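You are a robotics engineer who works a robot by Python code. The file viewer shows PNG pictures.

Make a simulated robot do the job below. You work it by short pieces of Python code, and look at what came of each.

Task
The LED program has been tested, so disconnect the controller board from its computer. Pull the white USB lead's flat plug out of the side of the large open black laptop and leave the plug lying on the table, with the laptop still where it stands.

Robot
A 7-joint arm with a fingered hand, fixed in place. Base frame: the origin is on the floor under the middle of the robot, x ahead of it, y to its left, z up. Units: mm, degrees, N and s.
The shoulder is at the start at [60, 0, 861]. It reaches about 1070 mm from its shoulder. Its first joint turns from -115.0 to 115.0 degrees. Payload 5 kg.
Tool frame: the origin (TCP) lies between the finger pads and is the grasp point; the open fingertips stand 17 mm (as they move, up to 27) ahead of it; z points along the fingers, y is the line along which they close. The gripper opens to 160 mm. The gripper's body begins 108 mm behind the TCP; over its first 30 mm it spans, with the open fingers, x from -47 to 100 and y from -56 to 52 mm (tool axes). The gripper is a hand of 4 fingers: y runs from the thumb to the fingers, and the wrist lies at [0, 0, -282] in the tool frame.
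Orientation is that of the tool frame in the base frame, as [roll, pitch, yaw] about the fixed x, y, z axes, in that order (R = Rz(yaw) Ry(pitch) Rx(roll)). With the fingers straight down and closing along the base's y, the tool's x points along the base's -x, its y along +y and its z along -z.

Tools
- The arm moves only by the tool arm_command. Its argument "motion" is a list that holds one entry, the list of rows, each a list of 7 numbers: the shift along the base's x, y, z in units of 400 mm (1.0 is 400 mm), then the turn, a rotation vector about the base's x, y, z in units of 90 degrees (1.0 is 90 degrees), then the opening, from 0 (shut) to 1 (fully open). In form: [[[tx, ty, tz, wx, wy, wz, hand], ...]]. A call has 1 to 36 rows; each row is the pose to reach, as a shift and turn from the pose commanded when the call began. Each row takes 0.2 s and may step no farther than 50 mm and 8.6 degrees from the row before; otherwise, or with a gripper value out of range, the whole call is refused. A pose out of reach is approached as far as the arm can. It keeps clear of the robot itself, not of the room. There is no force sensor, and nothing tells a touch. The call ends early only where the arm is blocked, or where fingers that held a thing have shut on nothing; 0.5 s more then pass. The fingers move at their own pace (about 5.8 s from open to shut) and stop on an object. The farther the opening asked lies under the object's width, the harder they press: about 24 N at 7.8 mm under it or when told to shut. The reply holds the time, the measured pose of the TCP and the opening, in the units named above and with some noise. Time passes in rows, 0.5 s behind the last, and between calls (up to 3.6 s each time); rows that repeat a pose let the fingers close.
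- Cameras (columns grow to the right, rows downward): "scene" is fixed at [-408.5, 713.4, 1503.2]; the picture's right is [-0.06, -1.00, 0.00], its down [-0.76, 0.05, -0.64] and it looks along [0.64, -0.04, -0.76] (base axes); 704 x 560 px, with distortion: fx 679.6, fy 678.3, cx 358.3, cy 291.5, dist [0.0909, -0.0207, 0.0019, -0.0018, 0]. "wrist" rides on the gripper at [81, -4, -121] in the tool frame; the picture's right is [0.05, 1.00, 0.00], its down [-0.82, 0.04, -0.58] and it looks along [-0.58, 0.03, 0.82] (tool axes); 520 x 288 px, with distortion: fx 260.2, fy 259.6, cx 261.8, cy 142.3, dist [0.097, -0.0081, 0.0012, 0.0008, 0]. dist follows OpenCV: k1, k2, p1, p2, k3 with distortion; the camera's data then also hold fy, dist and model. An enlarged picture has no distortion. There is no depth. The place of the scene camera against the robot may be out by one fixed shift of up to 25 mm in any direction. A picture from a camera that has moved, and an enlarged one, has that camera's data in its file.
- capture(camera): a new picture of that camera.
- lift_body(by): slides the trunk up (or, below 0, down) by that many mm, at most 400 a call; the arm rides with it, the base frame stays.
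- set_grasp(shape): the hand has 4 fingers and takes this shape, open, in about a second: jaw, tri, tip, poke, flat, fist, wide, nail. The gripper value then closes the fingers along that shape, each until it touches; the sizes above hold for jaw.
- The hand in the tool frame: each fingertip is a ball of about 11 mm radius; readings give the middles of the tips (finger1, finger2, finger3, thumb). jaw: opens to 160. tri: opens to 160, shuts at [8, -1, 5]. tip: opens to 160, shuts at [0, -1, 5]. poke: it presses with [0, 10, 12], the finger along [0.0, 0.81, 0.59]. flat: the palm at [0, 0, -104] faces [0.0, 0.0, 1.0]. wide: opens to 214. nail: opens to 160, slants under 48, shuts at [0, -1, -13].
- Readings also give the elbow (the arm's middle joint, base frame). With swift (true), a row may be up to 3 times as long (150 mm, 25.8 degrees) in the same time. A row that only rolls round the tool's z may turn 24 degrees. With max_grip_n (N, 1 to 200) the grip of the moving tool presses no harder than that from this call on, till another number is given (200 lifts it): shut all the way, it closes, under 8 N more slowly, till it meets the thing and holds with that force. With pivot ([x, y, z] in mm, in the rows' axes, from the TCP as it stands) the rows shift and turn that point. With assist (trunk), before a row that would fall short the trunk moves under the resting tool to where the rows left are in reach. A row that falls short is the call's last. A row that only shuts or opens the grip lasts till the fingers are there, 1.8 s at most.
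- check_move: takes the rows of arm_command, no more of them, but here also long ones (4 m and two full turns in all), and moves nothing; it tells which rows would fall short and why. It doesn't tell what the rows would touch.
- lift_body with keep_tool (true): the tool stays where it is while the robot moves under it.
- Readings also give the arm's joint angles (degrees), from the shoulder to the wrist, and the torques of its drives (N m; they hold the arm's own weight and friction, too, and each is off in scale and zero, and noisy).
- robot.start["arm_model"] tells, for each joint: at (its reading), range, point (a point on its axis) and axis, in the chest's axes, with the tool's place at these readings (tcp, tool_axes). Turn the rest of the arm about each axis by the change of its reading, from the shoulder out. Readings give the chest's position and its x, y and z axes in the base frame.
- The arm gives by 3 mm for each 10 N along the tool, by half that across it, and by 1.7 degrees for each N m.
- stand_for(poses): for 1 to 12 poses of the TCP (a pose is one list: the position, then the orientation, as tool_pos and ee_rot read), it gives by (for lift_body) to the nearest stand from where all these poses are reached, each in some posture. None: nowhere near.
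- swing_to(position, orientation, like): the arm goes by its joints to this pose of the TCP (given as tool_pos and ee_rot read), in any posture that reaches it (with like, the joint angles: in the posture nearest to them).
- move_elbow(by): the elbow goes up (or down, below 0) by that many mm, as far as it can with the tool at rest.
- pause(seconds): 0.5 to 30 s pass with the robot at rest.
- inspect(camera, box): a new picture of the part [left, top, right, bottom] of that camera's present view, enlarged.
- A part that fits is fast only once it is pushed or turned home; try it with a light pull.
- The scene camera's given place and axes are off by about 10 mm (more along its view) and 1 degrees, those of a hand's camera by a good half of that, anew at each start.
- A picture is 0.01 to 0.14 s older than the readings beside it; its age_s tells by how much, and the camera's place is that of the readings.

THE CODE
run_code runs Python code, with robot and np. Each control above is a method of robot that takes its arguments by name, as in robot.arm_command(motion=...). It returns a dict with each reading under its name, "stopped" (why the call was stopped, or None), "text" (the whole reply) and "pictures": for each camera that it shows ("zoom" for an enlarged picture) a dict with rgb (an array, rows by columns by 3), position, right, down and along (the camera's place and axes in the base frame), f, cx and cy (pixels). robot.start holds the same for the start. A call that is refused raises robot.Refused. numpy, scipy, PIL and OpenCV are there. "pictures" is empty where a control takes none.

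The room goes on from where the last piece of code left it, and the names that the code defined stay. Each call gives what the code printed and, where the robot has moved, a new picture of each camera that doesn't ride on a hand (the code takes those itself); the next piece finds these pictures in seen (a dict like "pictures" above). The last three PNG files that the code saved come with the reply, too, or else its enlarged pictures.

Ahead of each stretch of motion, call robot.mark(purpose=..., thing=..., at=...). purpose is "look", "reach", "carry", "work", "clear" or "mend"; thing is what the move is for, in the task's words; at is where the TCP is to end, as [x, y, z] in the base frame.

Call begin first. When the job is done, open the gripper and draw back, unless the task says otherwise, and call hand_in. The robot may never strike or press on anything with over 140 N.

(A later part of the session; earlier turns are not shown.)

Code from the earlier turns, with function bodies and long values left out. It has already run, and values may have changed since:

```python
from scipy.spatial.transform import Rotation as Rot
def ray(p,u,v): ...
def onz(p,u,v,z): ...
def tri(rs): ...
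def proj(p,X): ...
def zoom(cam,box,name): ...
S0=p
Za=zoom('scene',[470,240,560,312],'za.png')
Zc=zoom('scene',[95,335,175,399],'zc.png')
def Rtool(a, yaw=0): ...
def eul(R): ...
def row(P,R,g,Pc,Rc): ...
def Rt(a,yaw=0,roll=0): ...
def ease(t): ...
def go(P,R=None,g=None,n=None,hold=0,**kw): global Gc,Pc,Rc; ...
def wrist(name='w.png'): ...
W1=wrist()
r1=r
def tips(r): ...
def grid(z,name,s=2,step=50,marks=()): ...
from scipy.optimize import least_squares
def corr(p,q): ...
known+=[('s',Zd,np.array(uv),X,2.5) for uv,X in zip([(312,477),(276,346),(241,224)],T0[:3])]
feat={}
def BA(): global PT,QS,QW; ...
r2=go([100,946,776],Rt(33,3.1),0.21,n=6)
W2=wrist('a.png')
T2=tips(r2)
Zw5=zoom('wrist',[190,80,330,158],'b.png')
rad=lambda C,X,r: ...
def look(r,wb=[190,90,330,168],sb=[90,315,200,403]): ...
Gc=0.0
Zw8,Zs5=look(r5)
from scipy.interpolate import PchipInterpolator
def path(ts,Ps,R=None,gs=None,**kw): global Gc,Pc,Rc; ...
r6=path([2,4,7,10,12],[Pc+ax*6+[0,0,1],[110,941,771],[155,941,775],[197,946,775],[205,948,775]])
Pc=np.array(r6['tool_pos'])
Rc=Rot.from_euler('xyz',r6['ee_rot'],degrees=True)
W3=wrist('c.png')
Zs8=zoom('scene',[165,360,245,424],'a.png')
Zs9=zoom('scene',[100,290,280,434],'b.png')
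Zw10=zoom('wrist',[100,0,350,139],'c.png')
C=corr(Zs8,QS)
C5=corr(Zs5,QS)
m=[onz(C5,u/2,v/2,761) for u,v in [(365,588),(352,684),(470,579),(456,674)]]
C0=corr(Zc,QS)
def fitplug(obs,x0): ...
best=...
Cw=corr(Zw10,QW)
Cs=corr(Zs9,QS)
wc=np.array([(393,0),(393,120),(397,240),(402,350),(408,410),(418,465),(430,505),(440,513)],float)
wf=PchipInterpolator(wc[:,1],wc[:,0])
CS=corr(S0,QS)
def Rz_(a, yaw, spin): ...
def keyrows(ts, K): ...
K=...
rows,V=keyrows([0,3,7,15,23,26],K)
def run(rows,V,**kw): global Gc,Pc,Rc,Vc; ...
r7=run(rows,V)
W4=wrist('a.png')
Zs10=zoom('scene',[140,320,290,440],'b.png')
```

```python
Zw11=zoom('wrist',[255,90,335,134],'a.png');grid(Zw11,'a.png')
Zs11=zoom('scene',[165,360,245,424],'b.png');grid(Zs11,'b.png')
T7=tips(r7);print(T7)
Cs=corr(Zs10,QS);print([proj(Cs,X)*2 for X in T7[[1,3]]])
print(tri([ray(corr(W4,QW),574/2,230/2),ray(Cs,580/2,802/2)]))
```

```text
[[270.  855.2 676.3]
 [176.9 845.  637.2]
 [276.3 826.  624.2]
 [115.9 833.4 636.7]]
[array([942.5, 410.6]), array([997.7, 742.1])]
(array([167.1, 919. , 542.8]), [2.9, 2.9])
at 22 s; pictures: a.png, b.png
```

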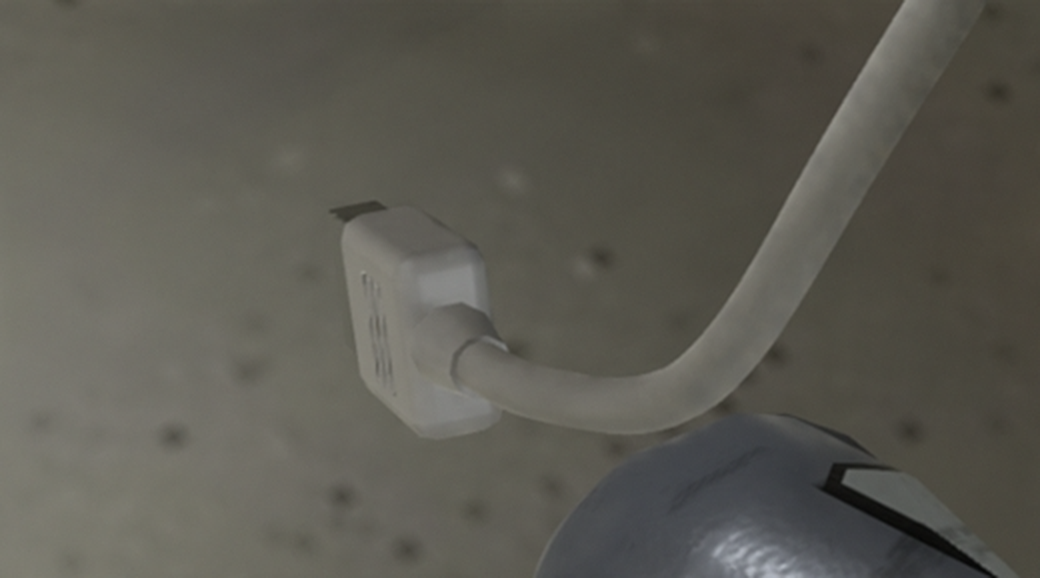

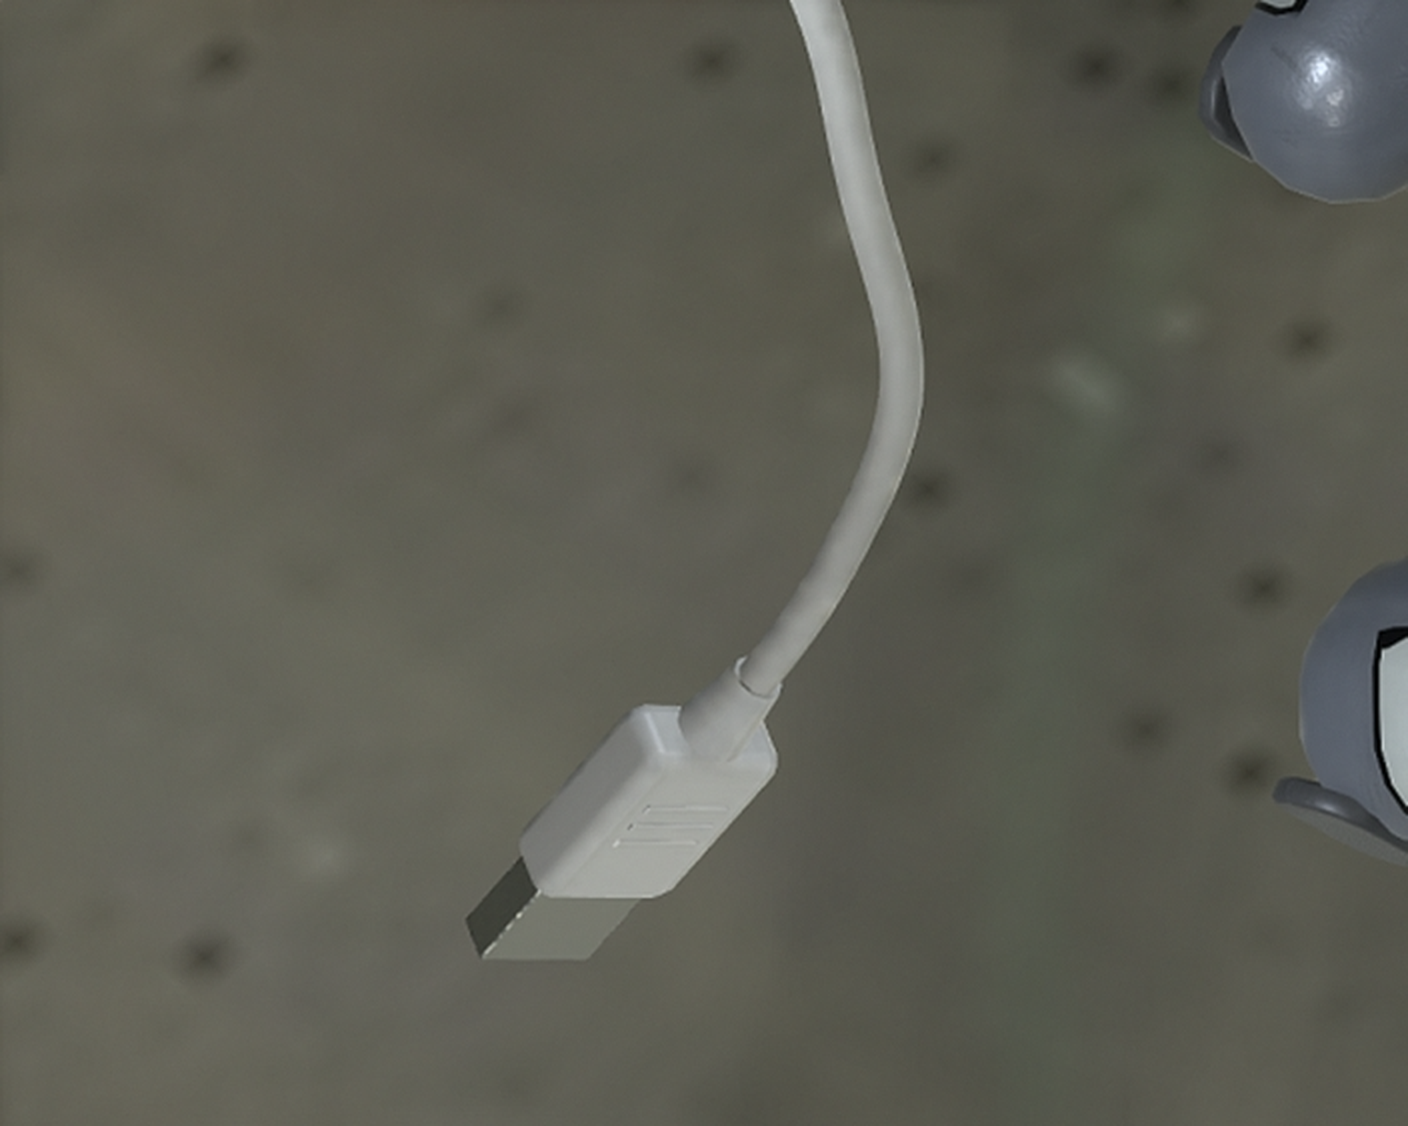

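```python
known+=[('s',Zs10,np.array(uv)/2,X,1.0) for uv,X in zip([(950,418),(998,738)],T7[[1,3]])]
known+=[('w',Zw5,np.array(uv)/2,X,0.7) for uv,X in zip([(882,448),(148,425)],T2[[1,3]])]
for n,b in [('r-h',(268,293)),('r-l',(270,234)),('f+h',(740,318)),('f-l',(880,265))]: feat[n].append(('w',Zw5,np.array(b)/2,.6))
for n,a,b in [('h_t1',(482,958),(329,211)),('h_t2',(466,923),(376,200)),('h_rib',(671,826),(378,335)),('h_rel',(760,676),(481,366))]:
    feat[n]=[('s',Zs11,np.array(a)/2,.7),('w',Zw11,np.array(b)/2,1.0)]
BA()
C=corr(Zs11,QS);Cw=corr(Zw11,QW)
sg=-1
obs=[(C,(21.5,5.8*sg,2.25),(482,958)),(C,(21.5,-5.8*sg,2.25),(587,960)),(C,(21.5,5.8*sg,-2.25),(466,923)),(C,(10.3,5.8*sg,2.25),(540,890)),(C,(10.3,5.8*sg,-2.25),(524,858)),(C,(-18.3,0,0),(760,676)),(C,(-1.5,0,3.9),(671,826)),
(Cw,(21.5,5.8*sg,2.25),(329,211)),(Cw,(21.5,5.8*sg,-2.25),(376,200)),(Cw,(-1.5,0,3.9),(378,335)),(Cw,(-18.3,0,0),(481,366))]
so=fitplug(obs,best.x);PL=so.x[:3];RL=Rot.from_rotvec(so.x[3:]);print(PL,np.round(RL.as_matrix().T,2).tolist(),so.fun)
Cs=corr(Zs10,QS);CW=corr(W4,QW)
sc=np.array([(290,0),(400,65),(470,125),(540,200),(620,295),(670,370),(690,450),(712,540),(714,590),(695,655),(660,710),(640,737)],float)
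tt=np.linspace(0,len(sc)-1,400);scf=PchipInterpolator(range(len(sc)),sc)(tt)
for uv in [(727,0),(703,65),(680,130),(655,180),(632,218),(618,237),(600,242)]:
    rw=ray(CW,uv[0]/2,uv[1]/2);c=[tri([rw,ray(Cs,*(q/2))]) for q in scf];i=int(np.argmin([e[0] for X,e in c]));print(uv,c[i])
```

```text
[11.4  9.  17.2  0.1 -0.4 -0.5] [ 1.5 -3.8 -0.2  0.6 -0.4 -0.5]
[ 0.8  0.6  0.9  0.2 -0.5 -0.6  0.4 -1.  -0.1  1.2 -0.9 -1.  -0.5  1.2
  0.9 -0.3 -0.2 -0.5  0.9  1.  -0.1 -1.8  0.8 -0.4 -0.4 -0.4 -0.8 -1.
 -0.5 -0.6  1.2  0.6  1.9  2.2  0.8 -0.4  0.3  1.  -0.  -0.3  0.2 -0.2
 -0.   0.3  0.1 -0.2 -0.5  0.6  0.   0.5 -0.   0.1 -0.6  0.3 -0.1 -0.3
  0.2 -0.3  0.1  0.2 -0.1 -0.4  0.3 -0.2 -0.   0.1 -0.1 -0.2 -0.   0.3
 -0.  -0.1  0.  -0.  -0.  -0.2  0.1 -0.1  0.   0.1 -0.1  0.1  0.1 -0.2
  0.1 -0.3  0.  -0.1  0.  -0.1  0.  -0.2  0.1 -0.3 -0.  -0.   0.  -0.
 -0.5 -0.5 -0.7  0.7 -0.5 -0.5 -0.8  0.8 -0.4 -0.4 -0.6  0.6 -0.5 -0.5
 -0.7  0.8]
r+h [136.4 985.2 761.8] [0.6 0.8 0.7]
r-h [123.3 984.2 761.9] [0.5 0.7 0.6]
r-l [123.4 984.2 756.2] [0.5 0.7 0.6]
f+h [ 78.5 981.6 761.7] [0.5 0.7 0.5]
f-h [ 65.5 980.7 761.7] [0.6 0.7 0.6]
f-l [ 65.7 980.7 756. ] [0.5 0.7 0.5]
relief [101.7 950.2 759.3] [0.6 0.8 0.7]
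rear [101.2 958.3 759.5] [0.8 1.  0.9]
rib [100.9 967.2 762.9] [0.6 0.8 0.7]
c1 [230.2 437.3 743.3] [6.1 2.2 7. ]
c2 [230.7 436.9 725.5] [6.2 2.3 7.3]
c3 [230.2 436.8 717.1] [6.3 2.3 7.5]
label [ -26.8 1010.2  765.2] [1.1 1.5 1.2]
h_t1 [158.6 936.4 532.7] [1.1 1.3 2.4]
h_t2 [162.2 938.2 532.9] [1.2 1.3 2.4]
h_rib [164.  917.8 545. ] [1.2 1.3 2.4]
h_rel [171.1 908.3 558.3] [1.2 1.2 2.4]
[167.2 920.3 544.5] [[-0.22, 0.63, -0.75], [0.35, -0.66, -0.66], [-0.91, -0.41, -0.08]] [-3.2  0.8 -3.1 -0.5 -3.4 -2.  -0.1 -2.6 -0.4 -6.9 -4.8 -2.2 -2.  -2.7
 -5.   4.5 -2.8  4.8 -3.   2.8 -3.4  3. ]
(727, 0) (array([184.7, 901.7, 688.2]), [0.0, 0.0])
(703, 65) (array([185.2, 897.2, 673.1]), [0.0, 0.0])
(680, 130) (array([186.5, 892.9, 653.6]), [0.1, 0.1])
(655, 180) (array([185.8, 890.4, 632. ]), [0.1, 0.1])
(632, 218) (array([184.3, 890.5, 607.6]), [0.0, 0.0])
(618, 237) (array([182.7, 891.3, 591.5]), [0.0, 0.0])
(600, 242) (array([177. , 893.4, 581.6]), [0.0, 0.0])
at 22 s; pictures: none, as the robot has not moved
```

```python
Rg=Rz_(32,16,175)
Pg=PL-Rg.apply([0,-1,5]);print(Pg,'wrist',Pg+Rg.apply([0,0,-282]),np.round(Rg.as_matrix().T,2).tolist())
zg=Rg.apply([0,0,1])
K=[list(Vc),[176,850,602,31,13,176,.25],[*(Pg-32*zg),32,16,175,.25],[*Pg,32,16,175,.19]]
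rows,V=keyrows([0,3,6,10],K)
t=robot.check_move(motion=[rows])['text'];print(t)
if t.startswith('every'):
    robot.mark(purpose='mend',thing="the white USB lead's flat plug",at=[float(v) for v in Pg])
    r8=run(rows,V)
    Zw12,Zs12=look(r8,wb=[190,95,330,173],sb=[150,350,270,446])
```

```text
[169.3 916.6 547.2] wrist [235.3 686.7 696.6] [[-0.23, 0.48, 0.84], [0.94, 0.32, 0.07], [-0.23, 0.82, -0.53]]
max step 21.156203177799835 2.426567611591873
every row is in reach
fingertips at the last pose, as now bent (base frame): [[284.0, 958.0, 590.0], [196.0, 931.0, 546.0], [298.0, 929.0, 539.0], [138.0, 909.0, 543.0]]
clock: 25.3
tool_pos: [161.3, 905.3, 577.6]
ee_rot: [171.2, -58.4, 116.9]
finger_gap: 31.5
shape: tip
fingertips: [[30.0, 110.3, -4.8], [-0.3, 22.9, 4.3], [-30.3, 111.4, -4.5], [-0.7, -26.4, 3.4]]
joint angles: [-51.6, 81.2, 50.8, 62.3, -10.6, 4.4, 30.4]
joint torques: [0.22, -35.83, 10.95, -6.13, 0.08, -1.11, -0.02]
elbow: [276.0, 321.0, 893.6]
joints allow a turn about the tool's z of: [220.0, -250.0]
trunk travel left (down, up): [-470.0, 520.0]
chest position: [0.1, 0.8, 860.9]
chest axes: [[1.0, -0.0009, 0.0001], [0.0009, 1.0, -0.0004], [-0.0001, 0.0004, 1.0]]
stopped in row 9: the arm was blocked; the commanded pose is now the measured one
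[[259.1 951.9 614.5]
 [181.9 916.3 577. ]
 [274.3 924.3 563.1]
 [135.8 899.  573.1]]
at 25 s; pictures: scene, b.png, c.png
```

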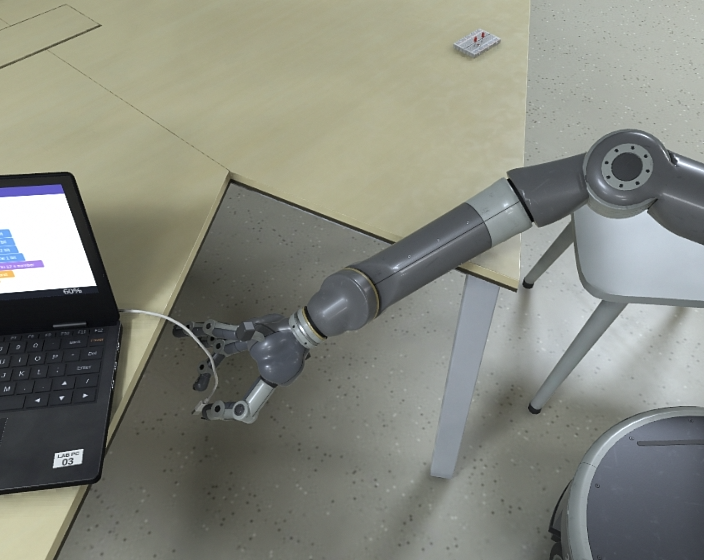

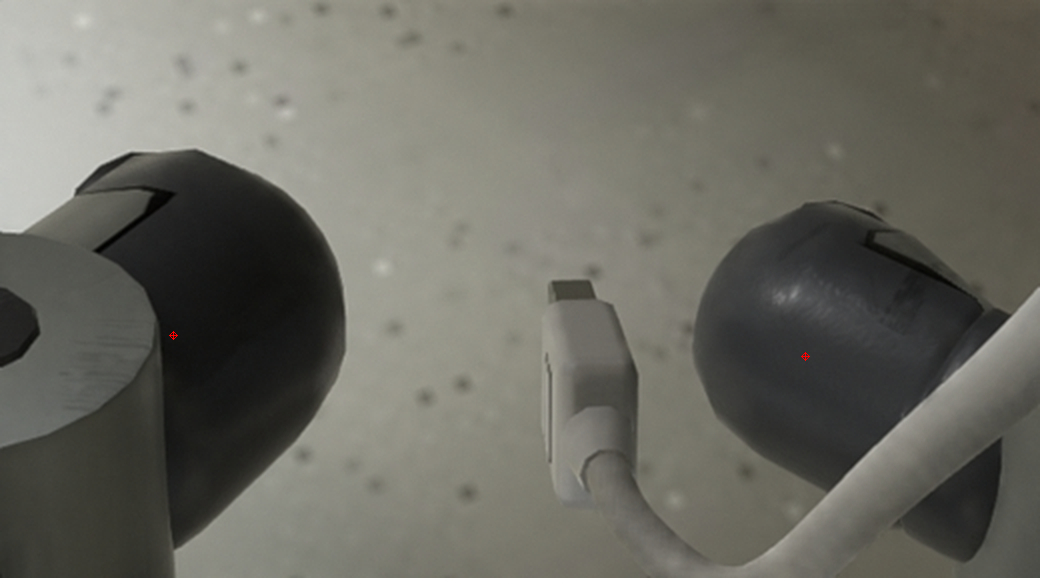

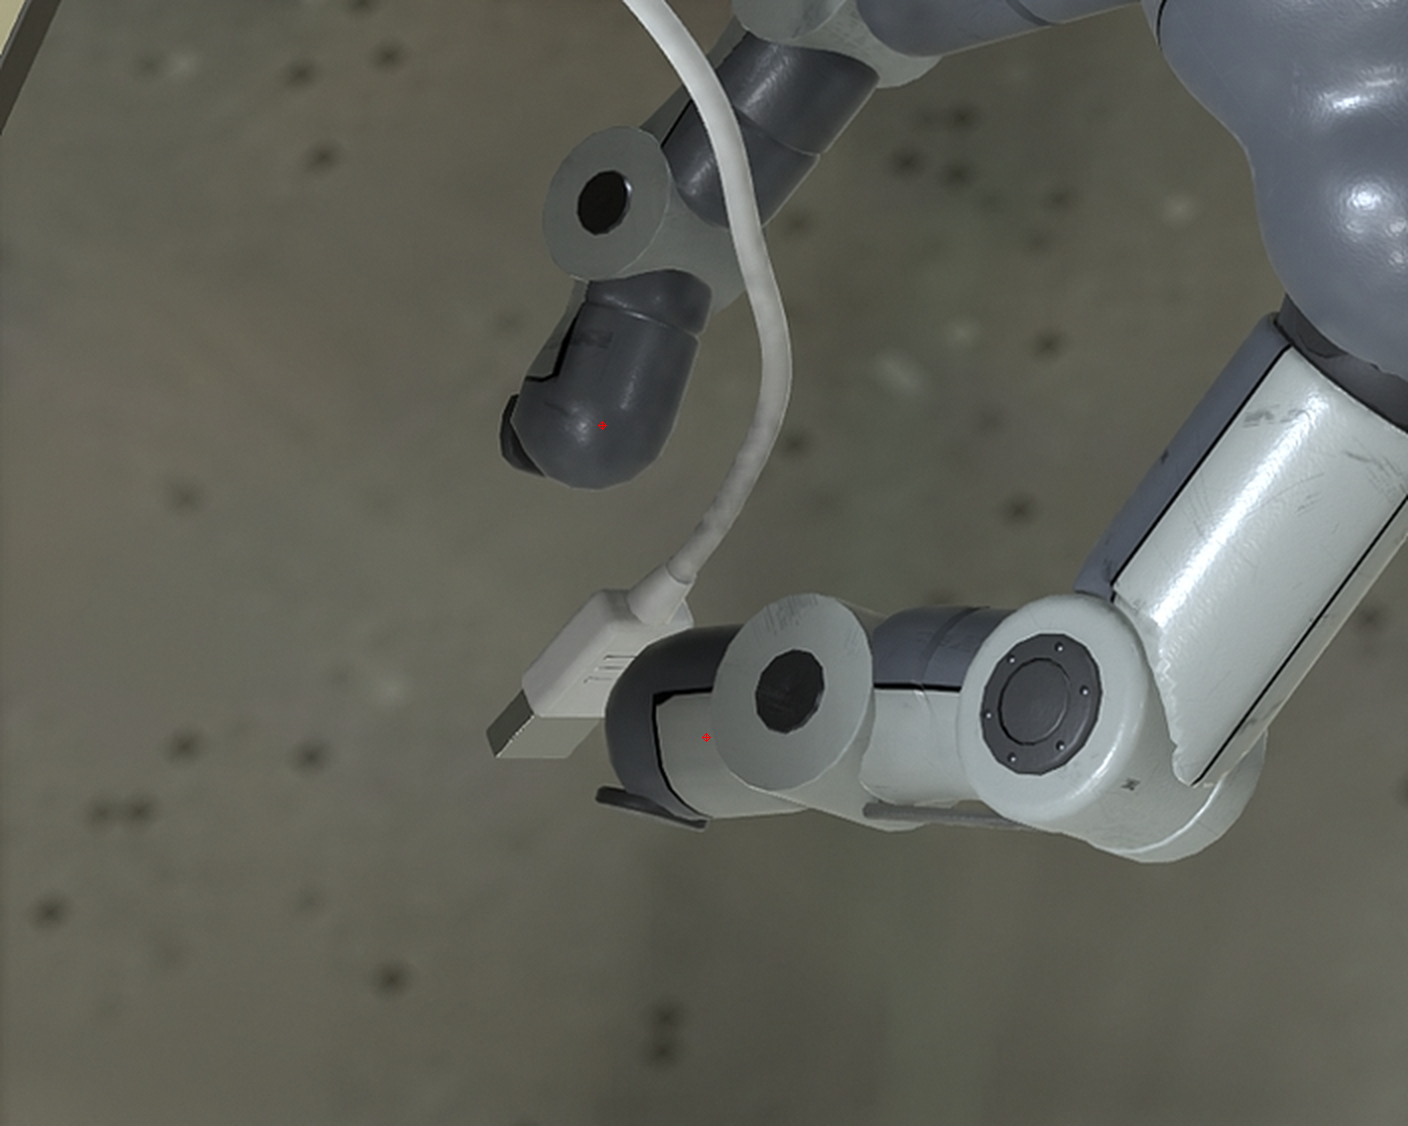

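```python
AM=robot.start['arm_model']
def fk(q,chest=(0,0.6,860.8)):
    R=Rot.identity();t=np.zeros(3);pts=[]
    for i in range(7):
        p=np.array(AM['point'][i]);a=np.array(AM['axis'][i]);a/=np.linalg.norm(a)
        pts.append(R.apply(p)+t)
        Ri=Rot.from_rotvec(a*np.radians(q[i]-AM['at'][i]));ti=p-Ri.apply(p)
        t=R.apply(ti)+t;R=R*Ri
    pts.append(R.apply(AM['tcp'])+t)
    return np.array(pts)+chest,R*Rot.from_matrix(np.array(AM['tool_axes']).T)
E0=np.array([222.7,437.5,750]);E1=np.array([480.7,865.3,750])
EE=E0+np.linspace(0,1,200)[:,None]*(E1-E0)
def clear(pts):
    s=np.linspace(0,1,60)[:,None];L=np.r_[pts[4]+(s*1.4-.4)*(pts[5]-pts[4])]
    D=np.linalg.norm(L[:,None]-EE[None],axis=2);i,j=np.unravel_index(D.argmin(),D.shape);return round(D.min()),L[i]
for r in (r7,r8):
    pts,R=fk(r['joint angles']);print(pts,r['tool_pos'],r['elbow'],clear(pts))
def swivel(pts):
    S=pts[1];u=pts[5]-S;u/=np.linalg.norm(u);e=pts[3]-S;e-=u*(e@u);up=np.array([0,0,1.]);up-=u*(up@u);up/=np.linalg.norm(up)
    return np.degrees(np.arctan2(e@np.cross(u,up),e@up))
print([round(swivel(fk(r['joint angles'])[0])) for r in (r1,r2,r6,r7,r8)])
def ik(P,R,sw,q0,cz=860.8):
    def res(q):
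        pts,Rq=fk(q,(0,.6,cz));return np.r_[pts[7]-P,(Rq*R.inv()).as_rotvec(degrees=True)*3,swivel(pts)-sw,1e-3*(q-q0)]
    q=least_squares(res,np.array(q0,float)).x;return q,fk(q,(0,.6,cz))[0]
q8=np.array(r8['joint angles'])
for tilt,yaw,sw,cz in [(32,16,45,860.8),(32,16,0,860.8),(32,5,45,860.8),(32,0,45,860.8),(36,5,45,860.8),(36,0,45,860.8),(36,8,45,860.8),(36,10,20,860.8),(36,10,0,860.8),(36,5,20,860.8),(36,5,55,860.8),(36,5,45,920)]:
    R=Rz_(tilt,yaw,175);q,pts=ik(PL-R.apply([0,-1,5]),R,sw,q8,cz);print(tilt,yaw,sw,cz,q,pts[3],clear(pts))
Zx=zoom('scene',[300,160,540,352],'a.png');grid(Zx,'a.png')
Zy=zoom('scene',[140,280,340,440],'b.png');grid(Zy,'b.png')
```

```text
[[  60.     0.5  760.9]
 [  60.     0.4  860.9]
 [ 128.5   77.9  913.5]
 [ 276.2  286.5 1011.3]
 [ 262.1  402.4  950.2]
 [ 182.   593.7  781.5]
 [ 173.6  653.8  746.5]
 [ 148.1  835.3  640.6]] [148.0, 834.5, 639.7] [275.9, 286.0, 1012.9] (104, array([201. , 548.3, 821.5]))
[[ 60.    0.5 760.9]
 [ 60.    0.4 860.9]
 [131.2  90.3 878.6]
 [275.8 322.  895.3]
 [282.3 446.2 851.6]
 [229.  674.4 722.9]
 [211.9 731.8 686.6]
 [160.2 905.4 577.1]] [161.3, 905.3, 577.6] [276.0, 321.0, 893.6] (51, array([256.9, 555.2, 790.1]))
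[30, 34, 38, 39, 51]
32 16 45 860.8 [-56.2  82.9  43.9  55.4  25.8   7.8  -2.5] [252.7 337.6 880.1] (43, array([255. , 547.3, 782. ]))
32 16 0 860.8 [-75.7  75.1   0.   55.4  92.1  29.8 -40.5] [154.9 372.5 921.9] (95, array([211.3, 593.5, 778.9]))
32 5 45 860.8 [-57.4  80.9  44.1  62.   29.9  -9.7   9.8] [245.  340.8 894.2] (64, array([228.7, 529.8, 797.8]))
32 0 45 860.8 [-58.6  80.4  44.2  63.5  35.6 -16.9  11.5] [237.8 344.3 897.4] (74, array([216.8, 521.5, 806.2]))
36 5 45 860.8 [-58.4  80.4  44.6  59.5  73.7  -9.8 -33.2] [238.5 343.9 897.9] (77, array([225.1, 536.7, 808.8]))
36 0 45 860.8 [-59.5  79.9  44.6  61.1  61.2 -15.9 -13.8] [231.8 346.9 901.1] (86, array([213.9, 527.8, 816.9]))
36 8 45 860.8 [-58.   80.8  44.5  58.2 -87.3   7.  117.2] [241.5 342.6 895. ] (71, array([232. , 541.8, 804.4]))
36 10 20 860.8 [-68.1  74.7  20.3  57.2  73.6   9.7 -24.8] [190.4 360.7 927.3] (100, array([208. , 577.3, 803.1]))
36 10 0 860.8 [-77.9  73.    0.   57.2  91.2  20.6 -30.3] [140.  373.4 936.2] (121, array([188.1, 597.3, 794.9]))
36 5 20 860.8 [-69.2  73.7  20.4  59.5 -61.6  -4.6 121.5] [182.8 362.  934.1] (112, array([192.7, 566.7, 813.4]))
36 5 55 860.8 [-55.1  84.1  53.7  59.5  74.8 -15.2 -40.4] [255.3 336.3 877.1] (61, array([236.2, 526.9, 799.9]))
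36 5 45 920 [ -60.5   86.7   42.8   54.  -124.9    7.1  155.6] [227.4 351.3 913.7] (86, array([219.1, 545.3, 812.3]))
at 25 s; pictures: a.png, b.png
```

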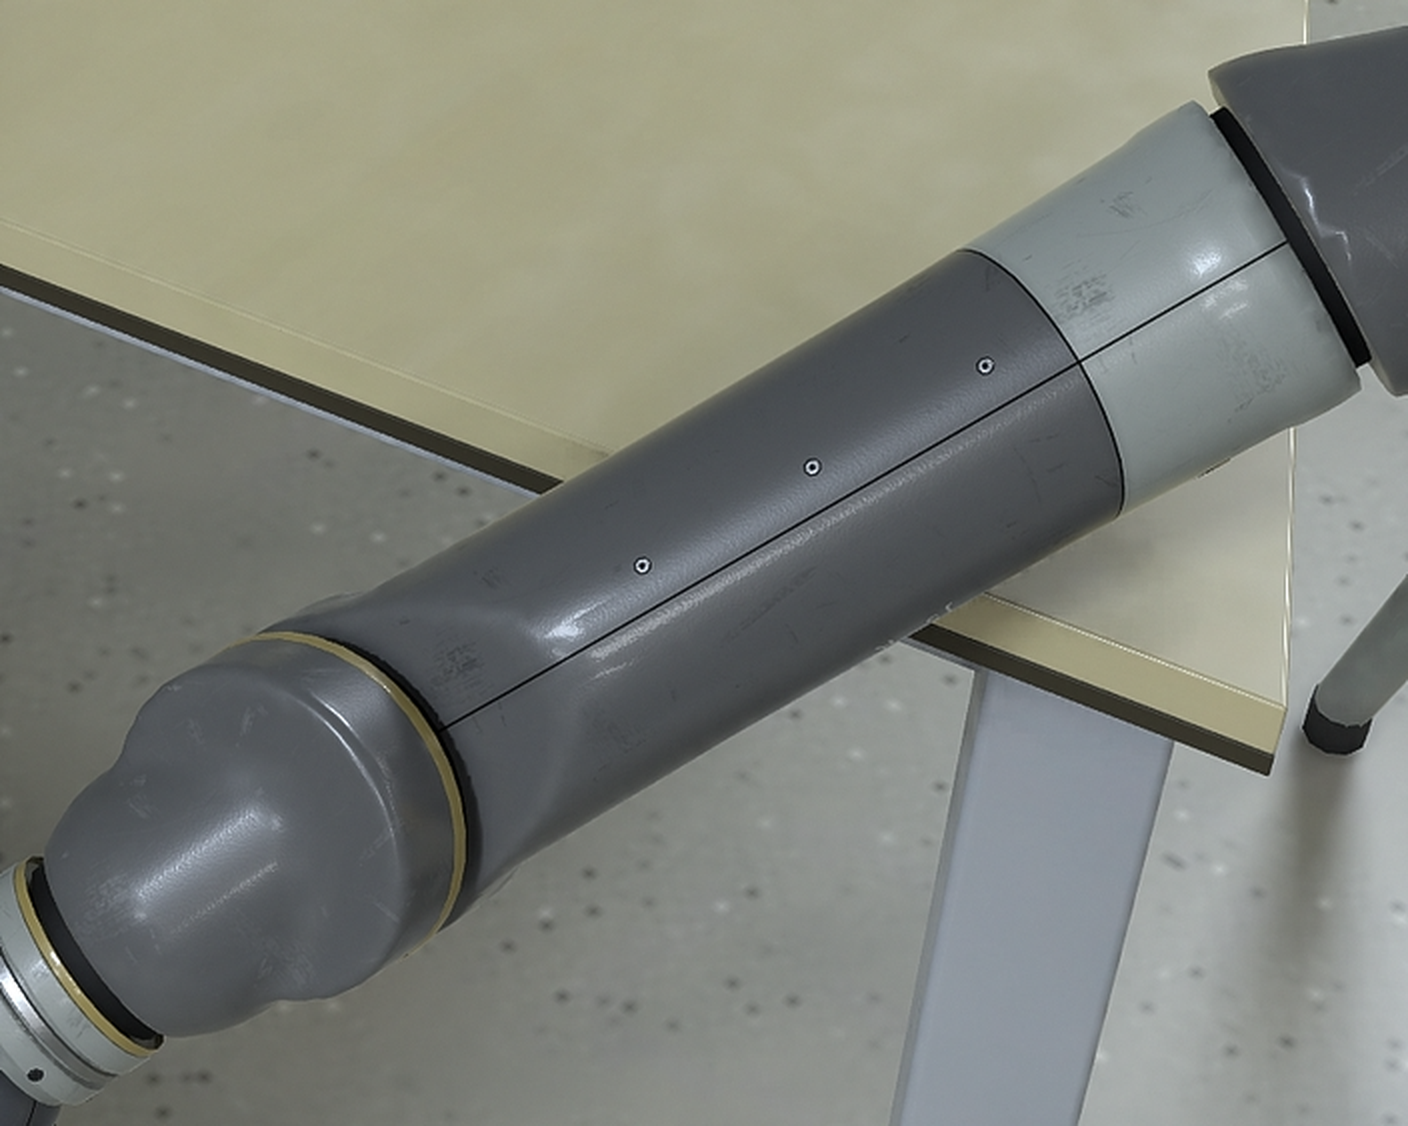

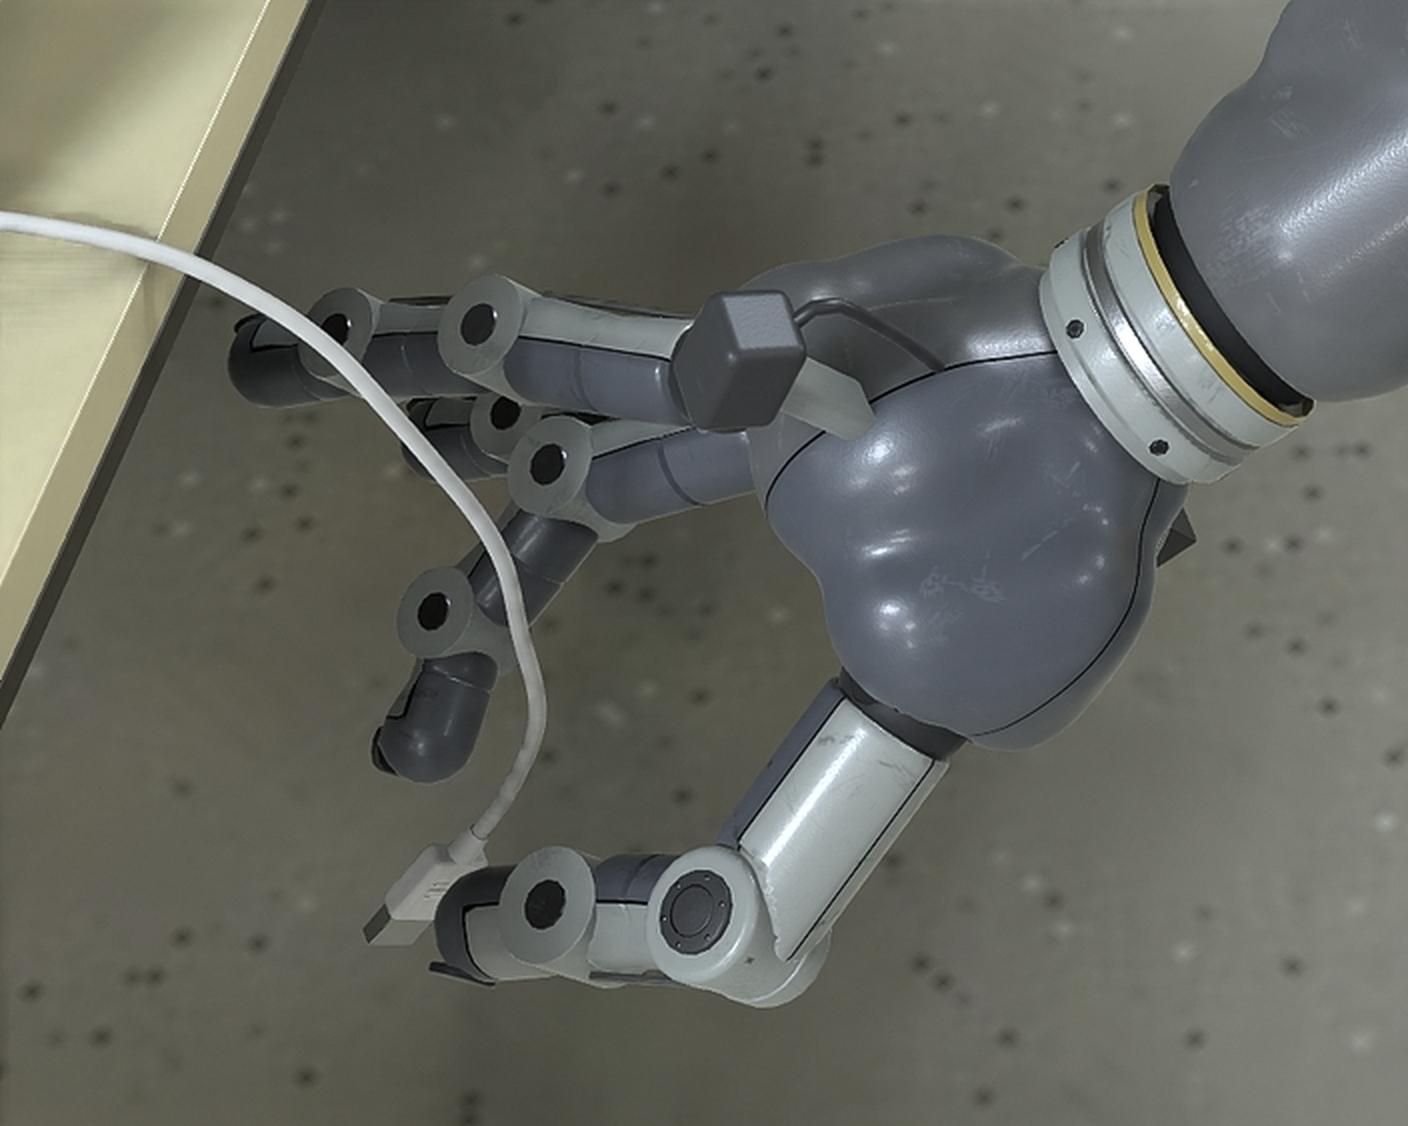

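```python
robot.mark(purpose='mend',thing="the white USB lead's flat plug",at=[float(v) for v in Pg])
r9=robot.move_elbow(by=55);print(r9['text'])
pts,R=fk(r9['joint angles'],r9['chest position']);print(swivel(pts),clear(pts))
Zw13,Zs13=look(r9,wb=[190,95,330,173],sb=[150,350,270,446])
```

```text
clock: 28.2
tool_pos: [162.5, 905.1, 576.9]
ee_rot: [171.2, -58.6, 116.7]
finger_gap: 33.2
shape: tip
fingertips: [[30.2, 124.7, -14.5], [0.6, 28.0, 7.5], [-29.9, 124.9, -14.7], [-0.4, -28.6, 3.2]]
joint angles: [-64.3, 72.0, 22.1, 62.2, 84.4, 18.5, -46.4]
joint torques: [0.08, -37.05, 6.23, -9.65, 0.29, 0.85, -0.03]
elbow: [210.0, 346.5, 945.0]
trunk travel left (down, up): [-470.0, 520.0]
chest position: [0.1, 0.7, 861.3]
chest axes: [[1.0, -0.0001, -0.0002], [0.0001, 1.0, -0.0003], [0.0002, 0.0003, 1.0]]
21.39259328420508 (84, array([230.3, 586.3, 796. ]))
[[276.4 948.1 620.1]
 [186.9 920.7 575.8]
 [290.7 920.  568.9]
 [134.9 898.2 572.6]]
at 28 s; pictures: scene, b.png, c.png
```

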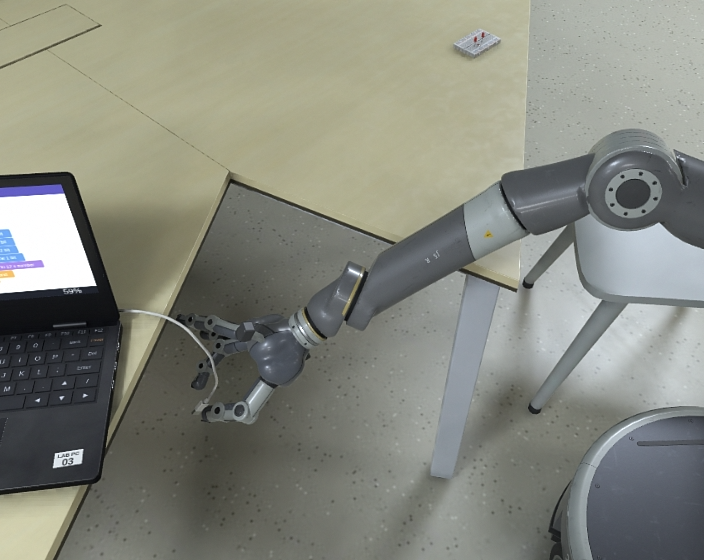

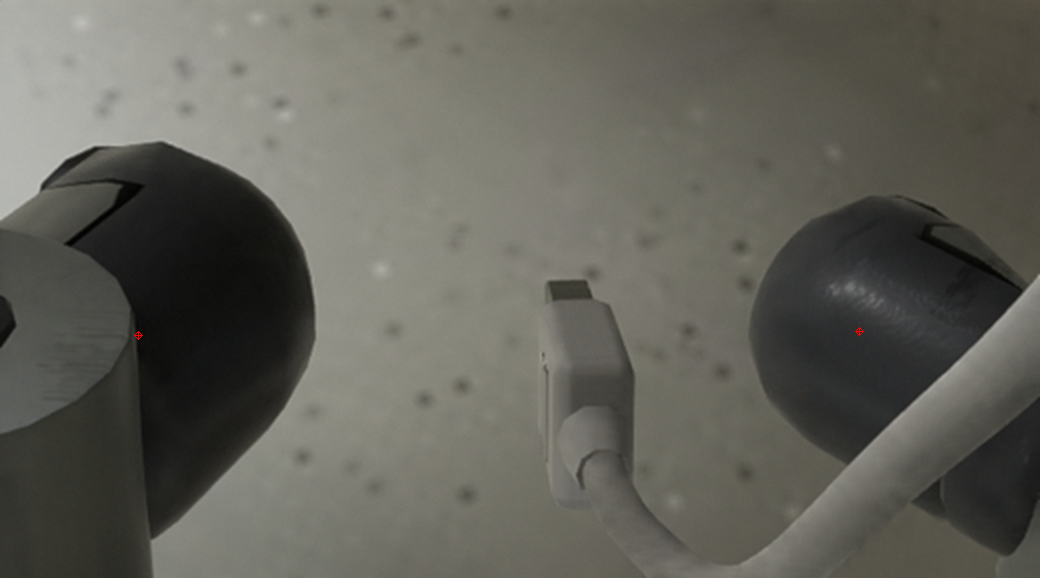

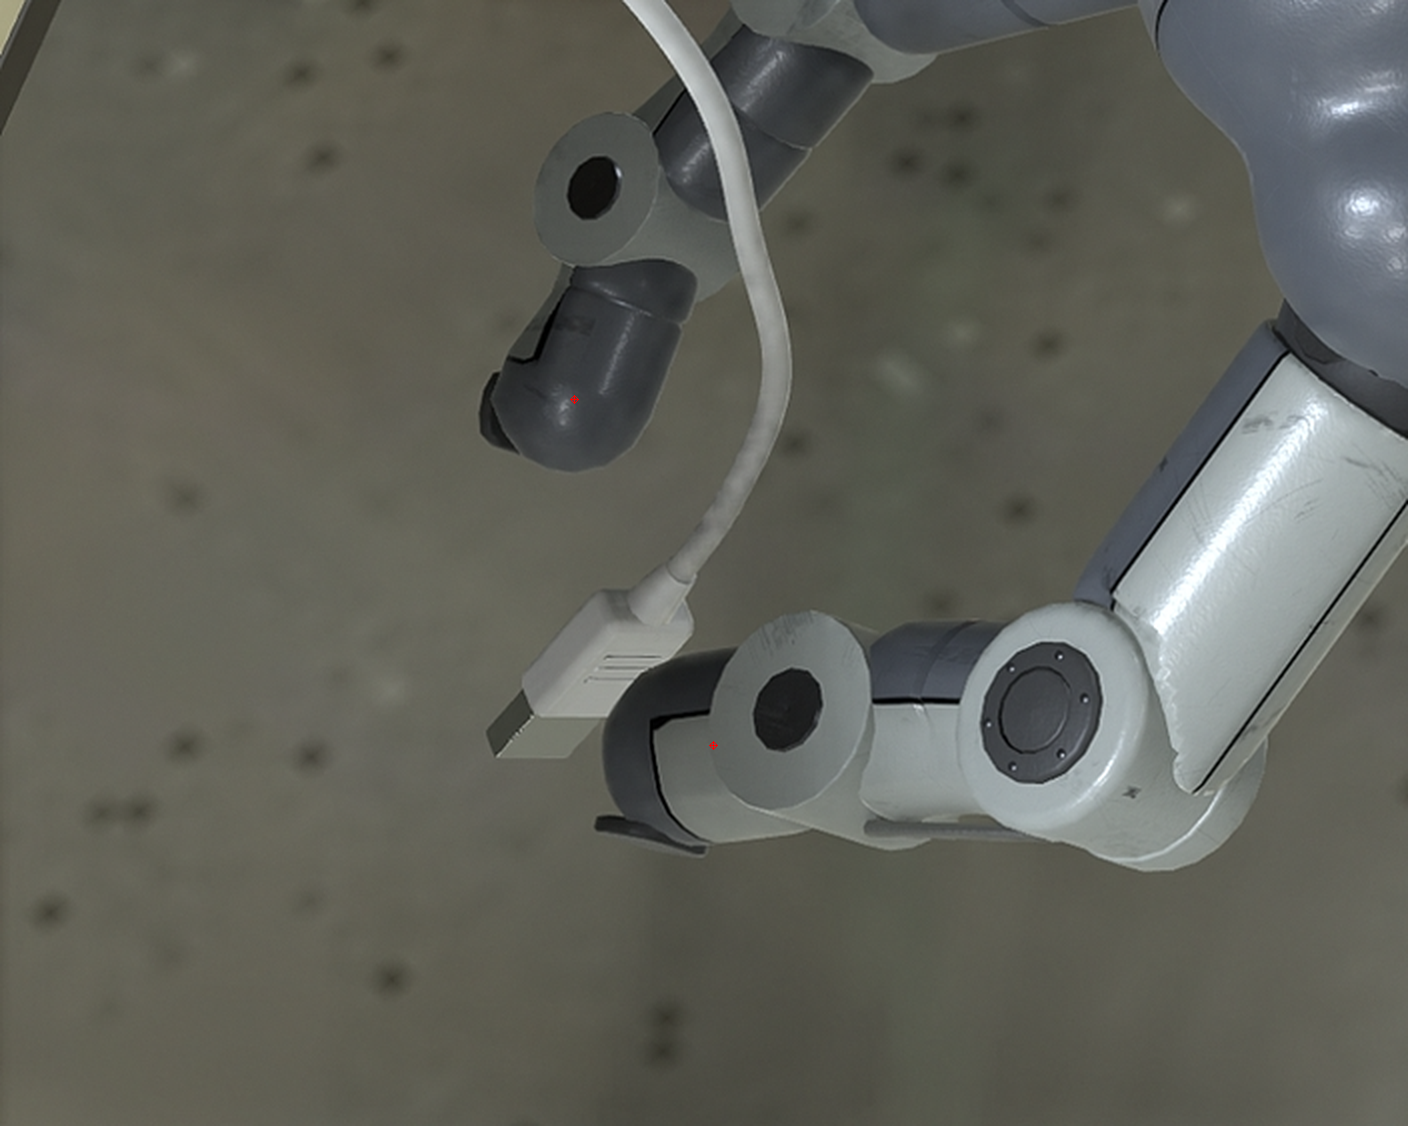

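```python
for n,b in [('h_t1',(547,281)),('h_t2',(588,280)),('h_rib',(546,406)),('h_rel',(604,474))]:
    feat[n].append(('w',Zw13,np.array(b)/2,.7))
import io,contextlib
with contextlib.redirect_stdout(io.StringIO()): BA()
print({n:PT[n] for n in PT if n[0]=='h'})
PL=PT['h_rib']-RL.apply([-1.5,0,3.9]);print(PL)
Pc=np.array([162.0,905.3,577.4]);Rc=Rot.concatenate([Rot.from_euler('xyz',r['ee_rot'],degrees=True) for r in (r8,r9)]).mean()
def params(R,x0):
    return least_squares(lambda x:(Rz_(*x)*R.inv()).as_rotvec(),x0).x
a0=params(Rc,[32,16,175]);print(a0)
Rg=Rz_(35,13,175);Pg=PL-Rg.apply([0,-0.5,5])
for sw in (21,35,45):
    q,pts=ik(Pg,Rg,sw,np.array(r9['joint angles']));print(q,clear(pts))
K=[[*Pc,*a0,.21],[*(Pc+(Pg-Pc)*.55+[2,0,0]),34,14.5,175,.21],[*Pg,35,13,175,.18]]
rows,V=keyrows([0,3,7],K)
t=robot.check_move(motion=[rows])['text'];print(t)
if t.startswith('every'):
    r10=run(rows,V);print(Pg)
    pts,R=fk(r10['joint angles'],r10['chest position']);print(swivel(pts),clear(pts))
    Zw14,Zs14=look(r10,wb=[190,95,330,173],sb=[150,350,270,446])
```

```text
{'h_t1': array([159.6, 937.1, 531. ]), 'h_t2': array([163.5, 939. , 530.9]), 'h_rib': array([165. , 918.4, 543.3]), 'h_rel': array([172.2, 909. , 556.5])}
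[168.2 921.  542.5]
[ 31.1  16.5 174.6]
[-66.9  76.   21.2  55.6  69.   13.4 -25.3] (88, array([219.3, 576.6, 796. ]))
[-60.9  79.1  34.8  55.6  33.7   7.2   0.9] (71, array([234.1, 561.3, 795.5]))
[-57.3  82.1  44.2  55.5 -20.2   6.4  46.6] (58, array([245. , 546.5, 793.9]))
max step 7.535965598883801 1.5068469600765753
every row is in reach
fingertips at the last pose, as now bent (base frame): [[286.0, 955.0, 587.0], [195.0, 930.0, 543.0], [298.0, 923.0, 538.0], [141.0, 912.0, 541.0]]
clock: 30.0
tool_pos: [169.7, 917.7, 544.9]
ee_rot: [173.2, -54.4, 111.6]
finger_gap: 29.0
shape: tip
fingertips: [[30.0, 124.5, -13.4], [-0.7, 25.6, 5.3], [-29.5, 121.4, -11.8], [0.0, -27.0, 3.2]]
joint angles: [-70.4, 75.0, 13.4, 55.4, 76.8, 17.5, -28.4]
joint torques: [-0.52, -38.04, 3.91, -11.14, 0.3, 0.6, -0.09]
elbow: [181.2, 365.7, 923.1]
joints allow a turn about the tool's z of: [200.0, -250.0]
trunk travel left (down, up): [-470.0, 520.0]
chest position: [0.1, 0.7, 861.3]
chest axes: [[1.0, 0.0, -0.0002], [0.0, 1.0, -0.0003], [0.0002, 0.0003, 1.0]]
[169.6 917.1 545.4]
13.236857594338135 (96, array([212.5, 584.2, 795.1]))
[[285.1 957.7 585.6]
 [193.4 928.6 543. ]
 [294.6 925.9 536.1]
 [143.2 912.8 541.2]]
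at 30 s; pictures: scene, b.png, c.png
```

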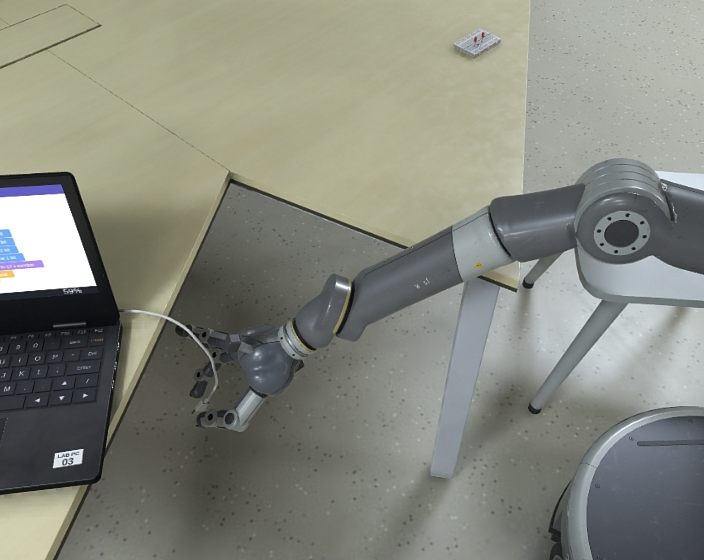

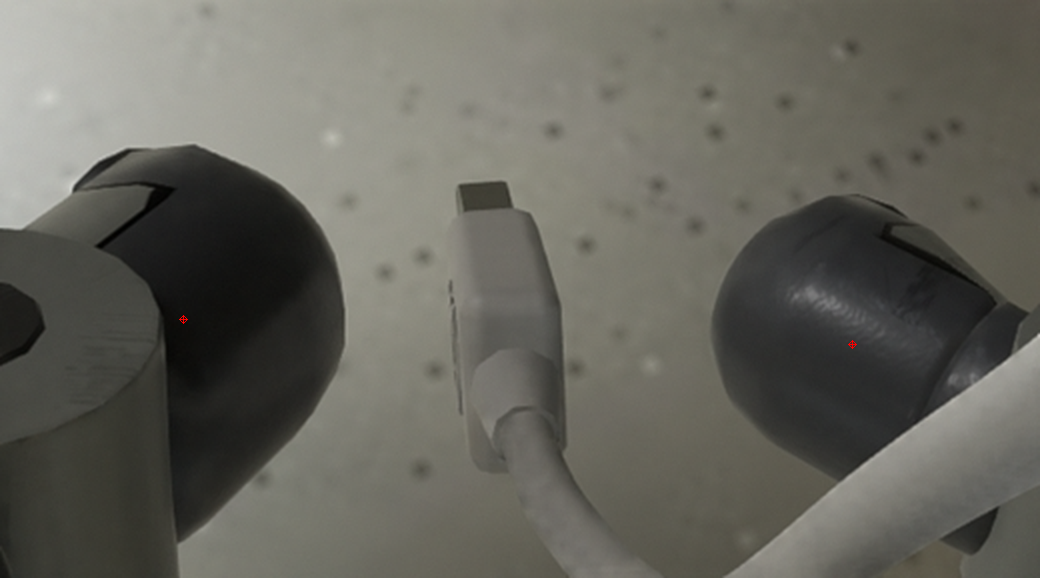

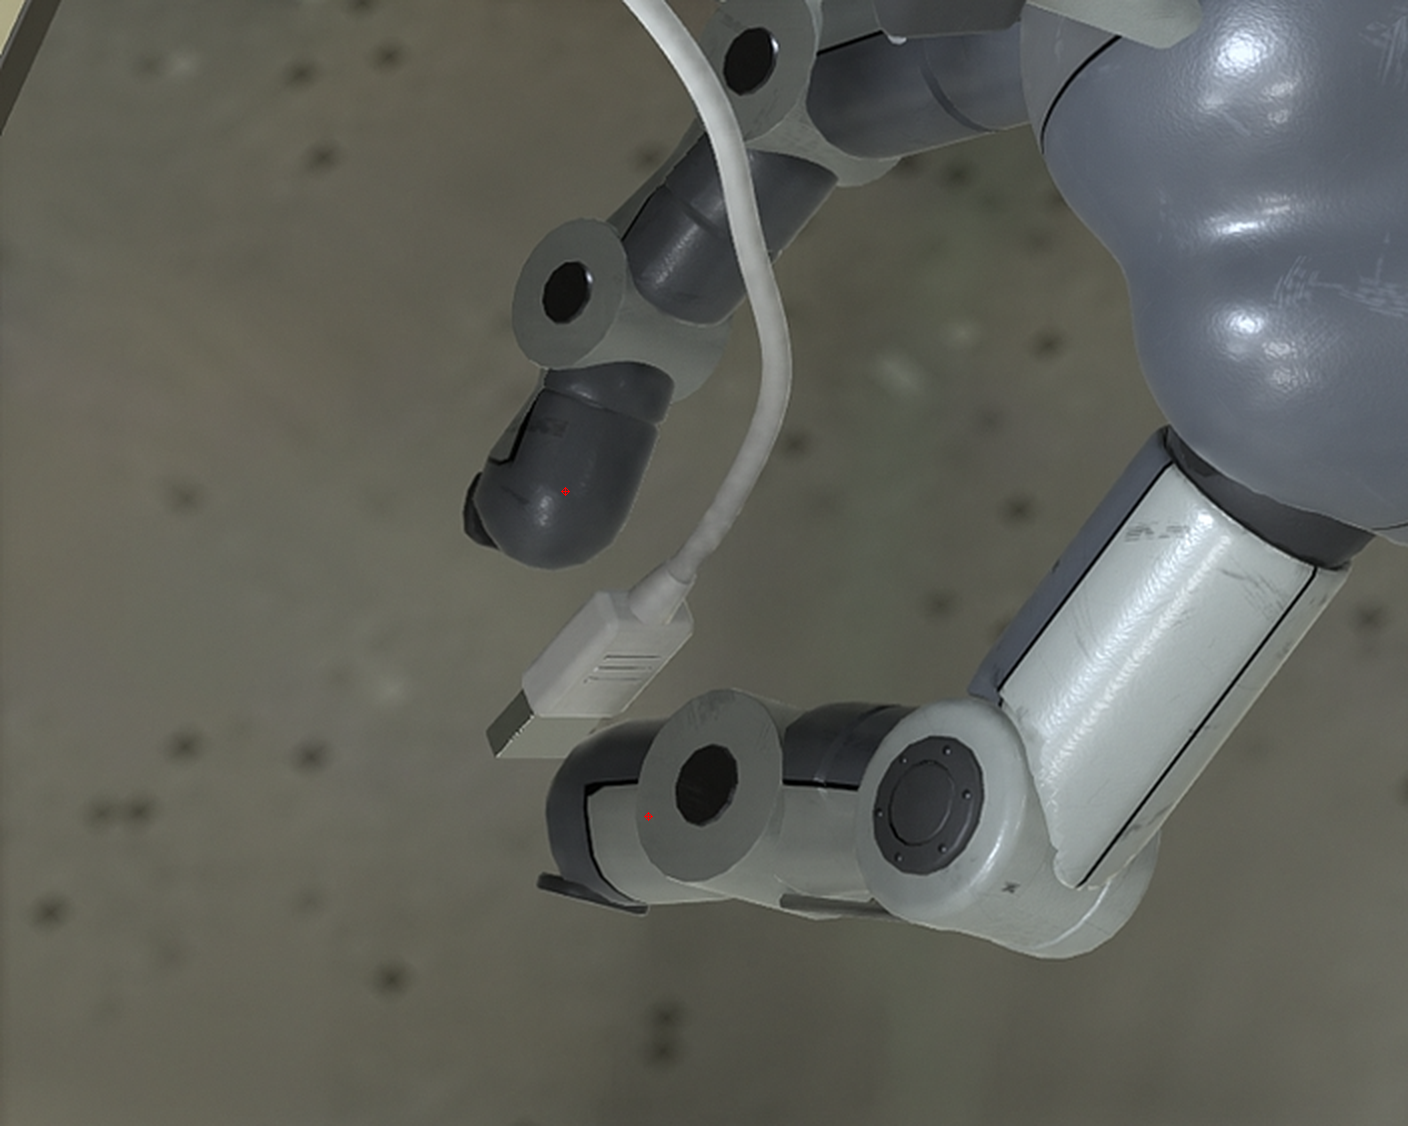

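```python
Pn=Pc+Rc.apply([0,-1.5,-0.7])
K=[list(Vc),[*Pn,35,13,175,.14],[*Pn,35,13,175,0.]]
rows,V=keyrows([0,1,2],K)
r11=run(rows,V,max_grip_n=10)
Zw15,Zs15=look(r11,wb=[190,95,330,173],sb=[150,350,270,446])
```

```text
max step 1.6552945357246946 0.0
clock: 31.9
tool_pos: [169.1, 915.7, 546.0]
ee_rot: [173.1, -54.4, 111.7]
finger_gap: 4.6
shape: tip
fingertips: [[29.8, 110.7, -3.4], [1.0, 10.1, 6.1], [-29.4, 114.3, -6.1], [-0.1, -15.9, 2.6]]
joint angles: [-70.1, 74.7, 14.0, 56.0, 77.3, 17.1, -29.3]
joint torques: [0.11, -37.85, 3.84, -10.81, 0.34, 0.53, -0.04]
elbow: [181.4, 363.6, 926.5]
joints allow a turn about the tool's z of: [200.0, -250.0]
trunk travel left (down, up): [-470.0, 520.0]
chest position: [-0.0, 0.7, 861.3]
chest axes: [[1.0, 0.0, 0.0], [0.0, 1.0, -0.0004], [0.0, 0.0004, 1.0]]
[[269.4 959.7 579.9]
 [177.4 923.9 544. ]
 [286.1 926.5 533.6]
 [153.4 913.3 543.3]]
at 32 s; pictures: scene, b.png, c.png
```

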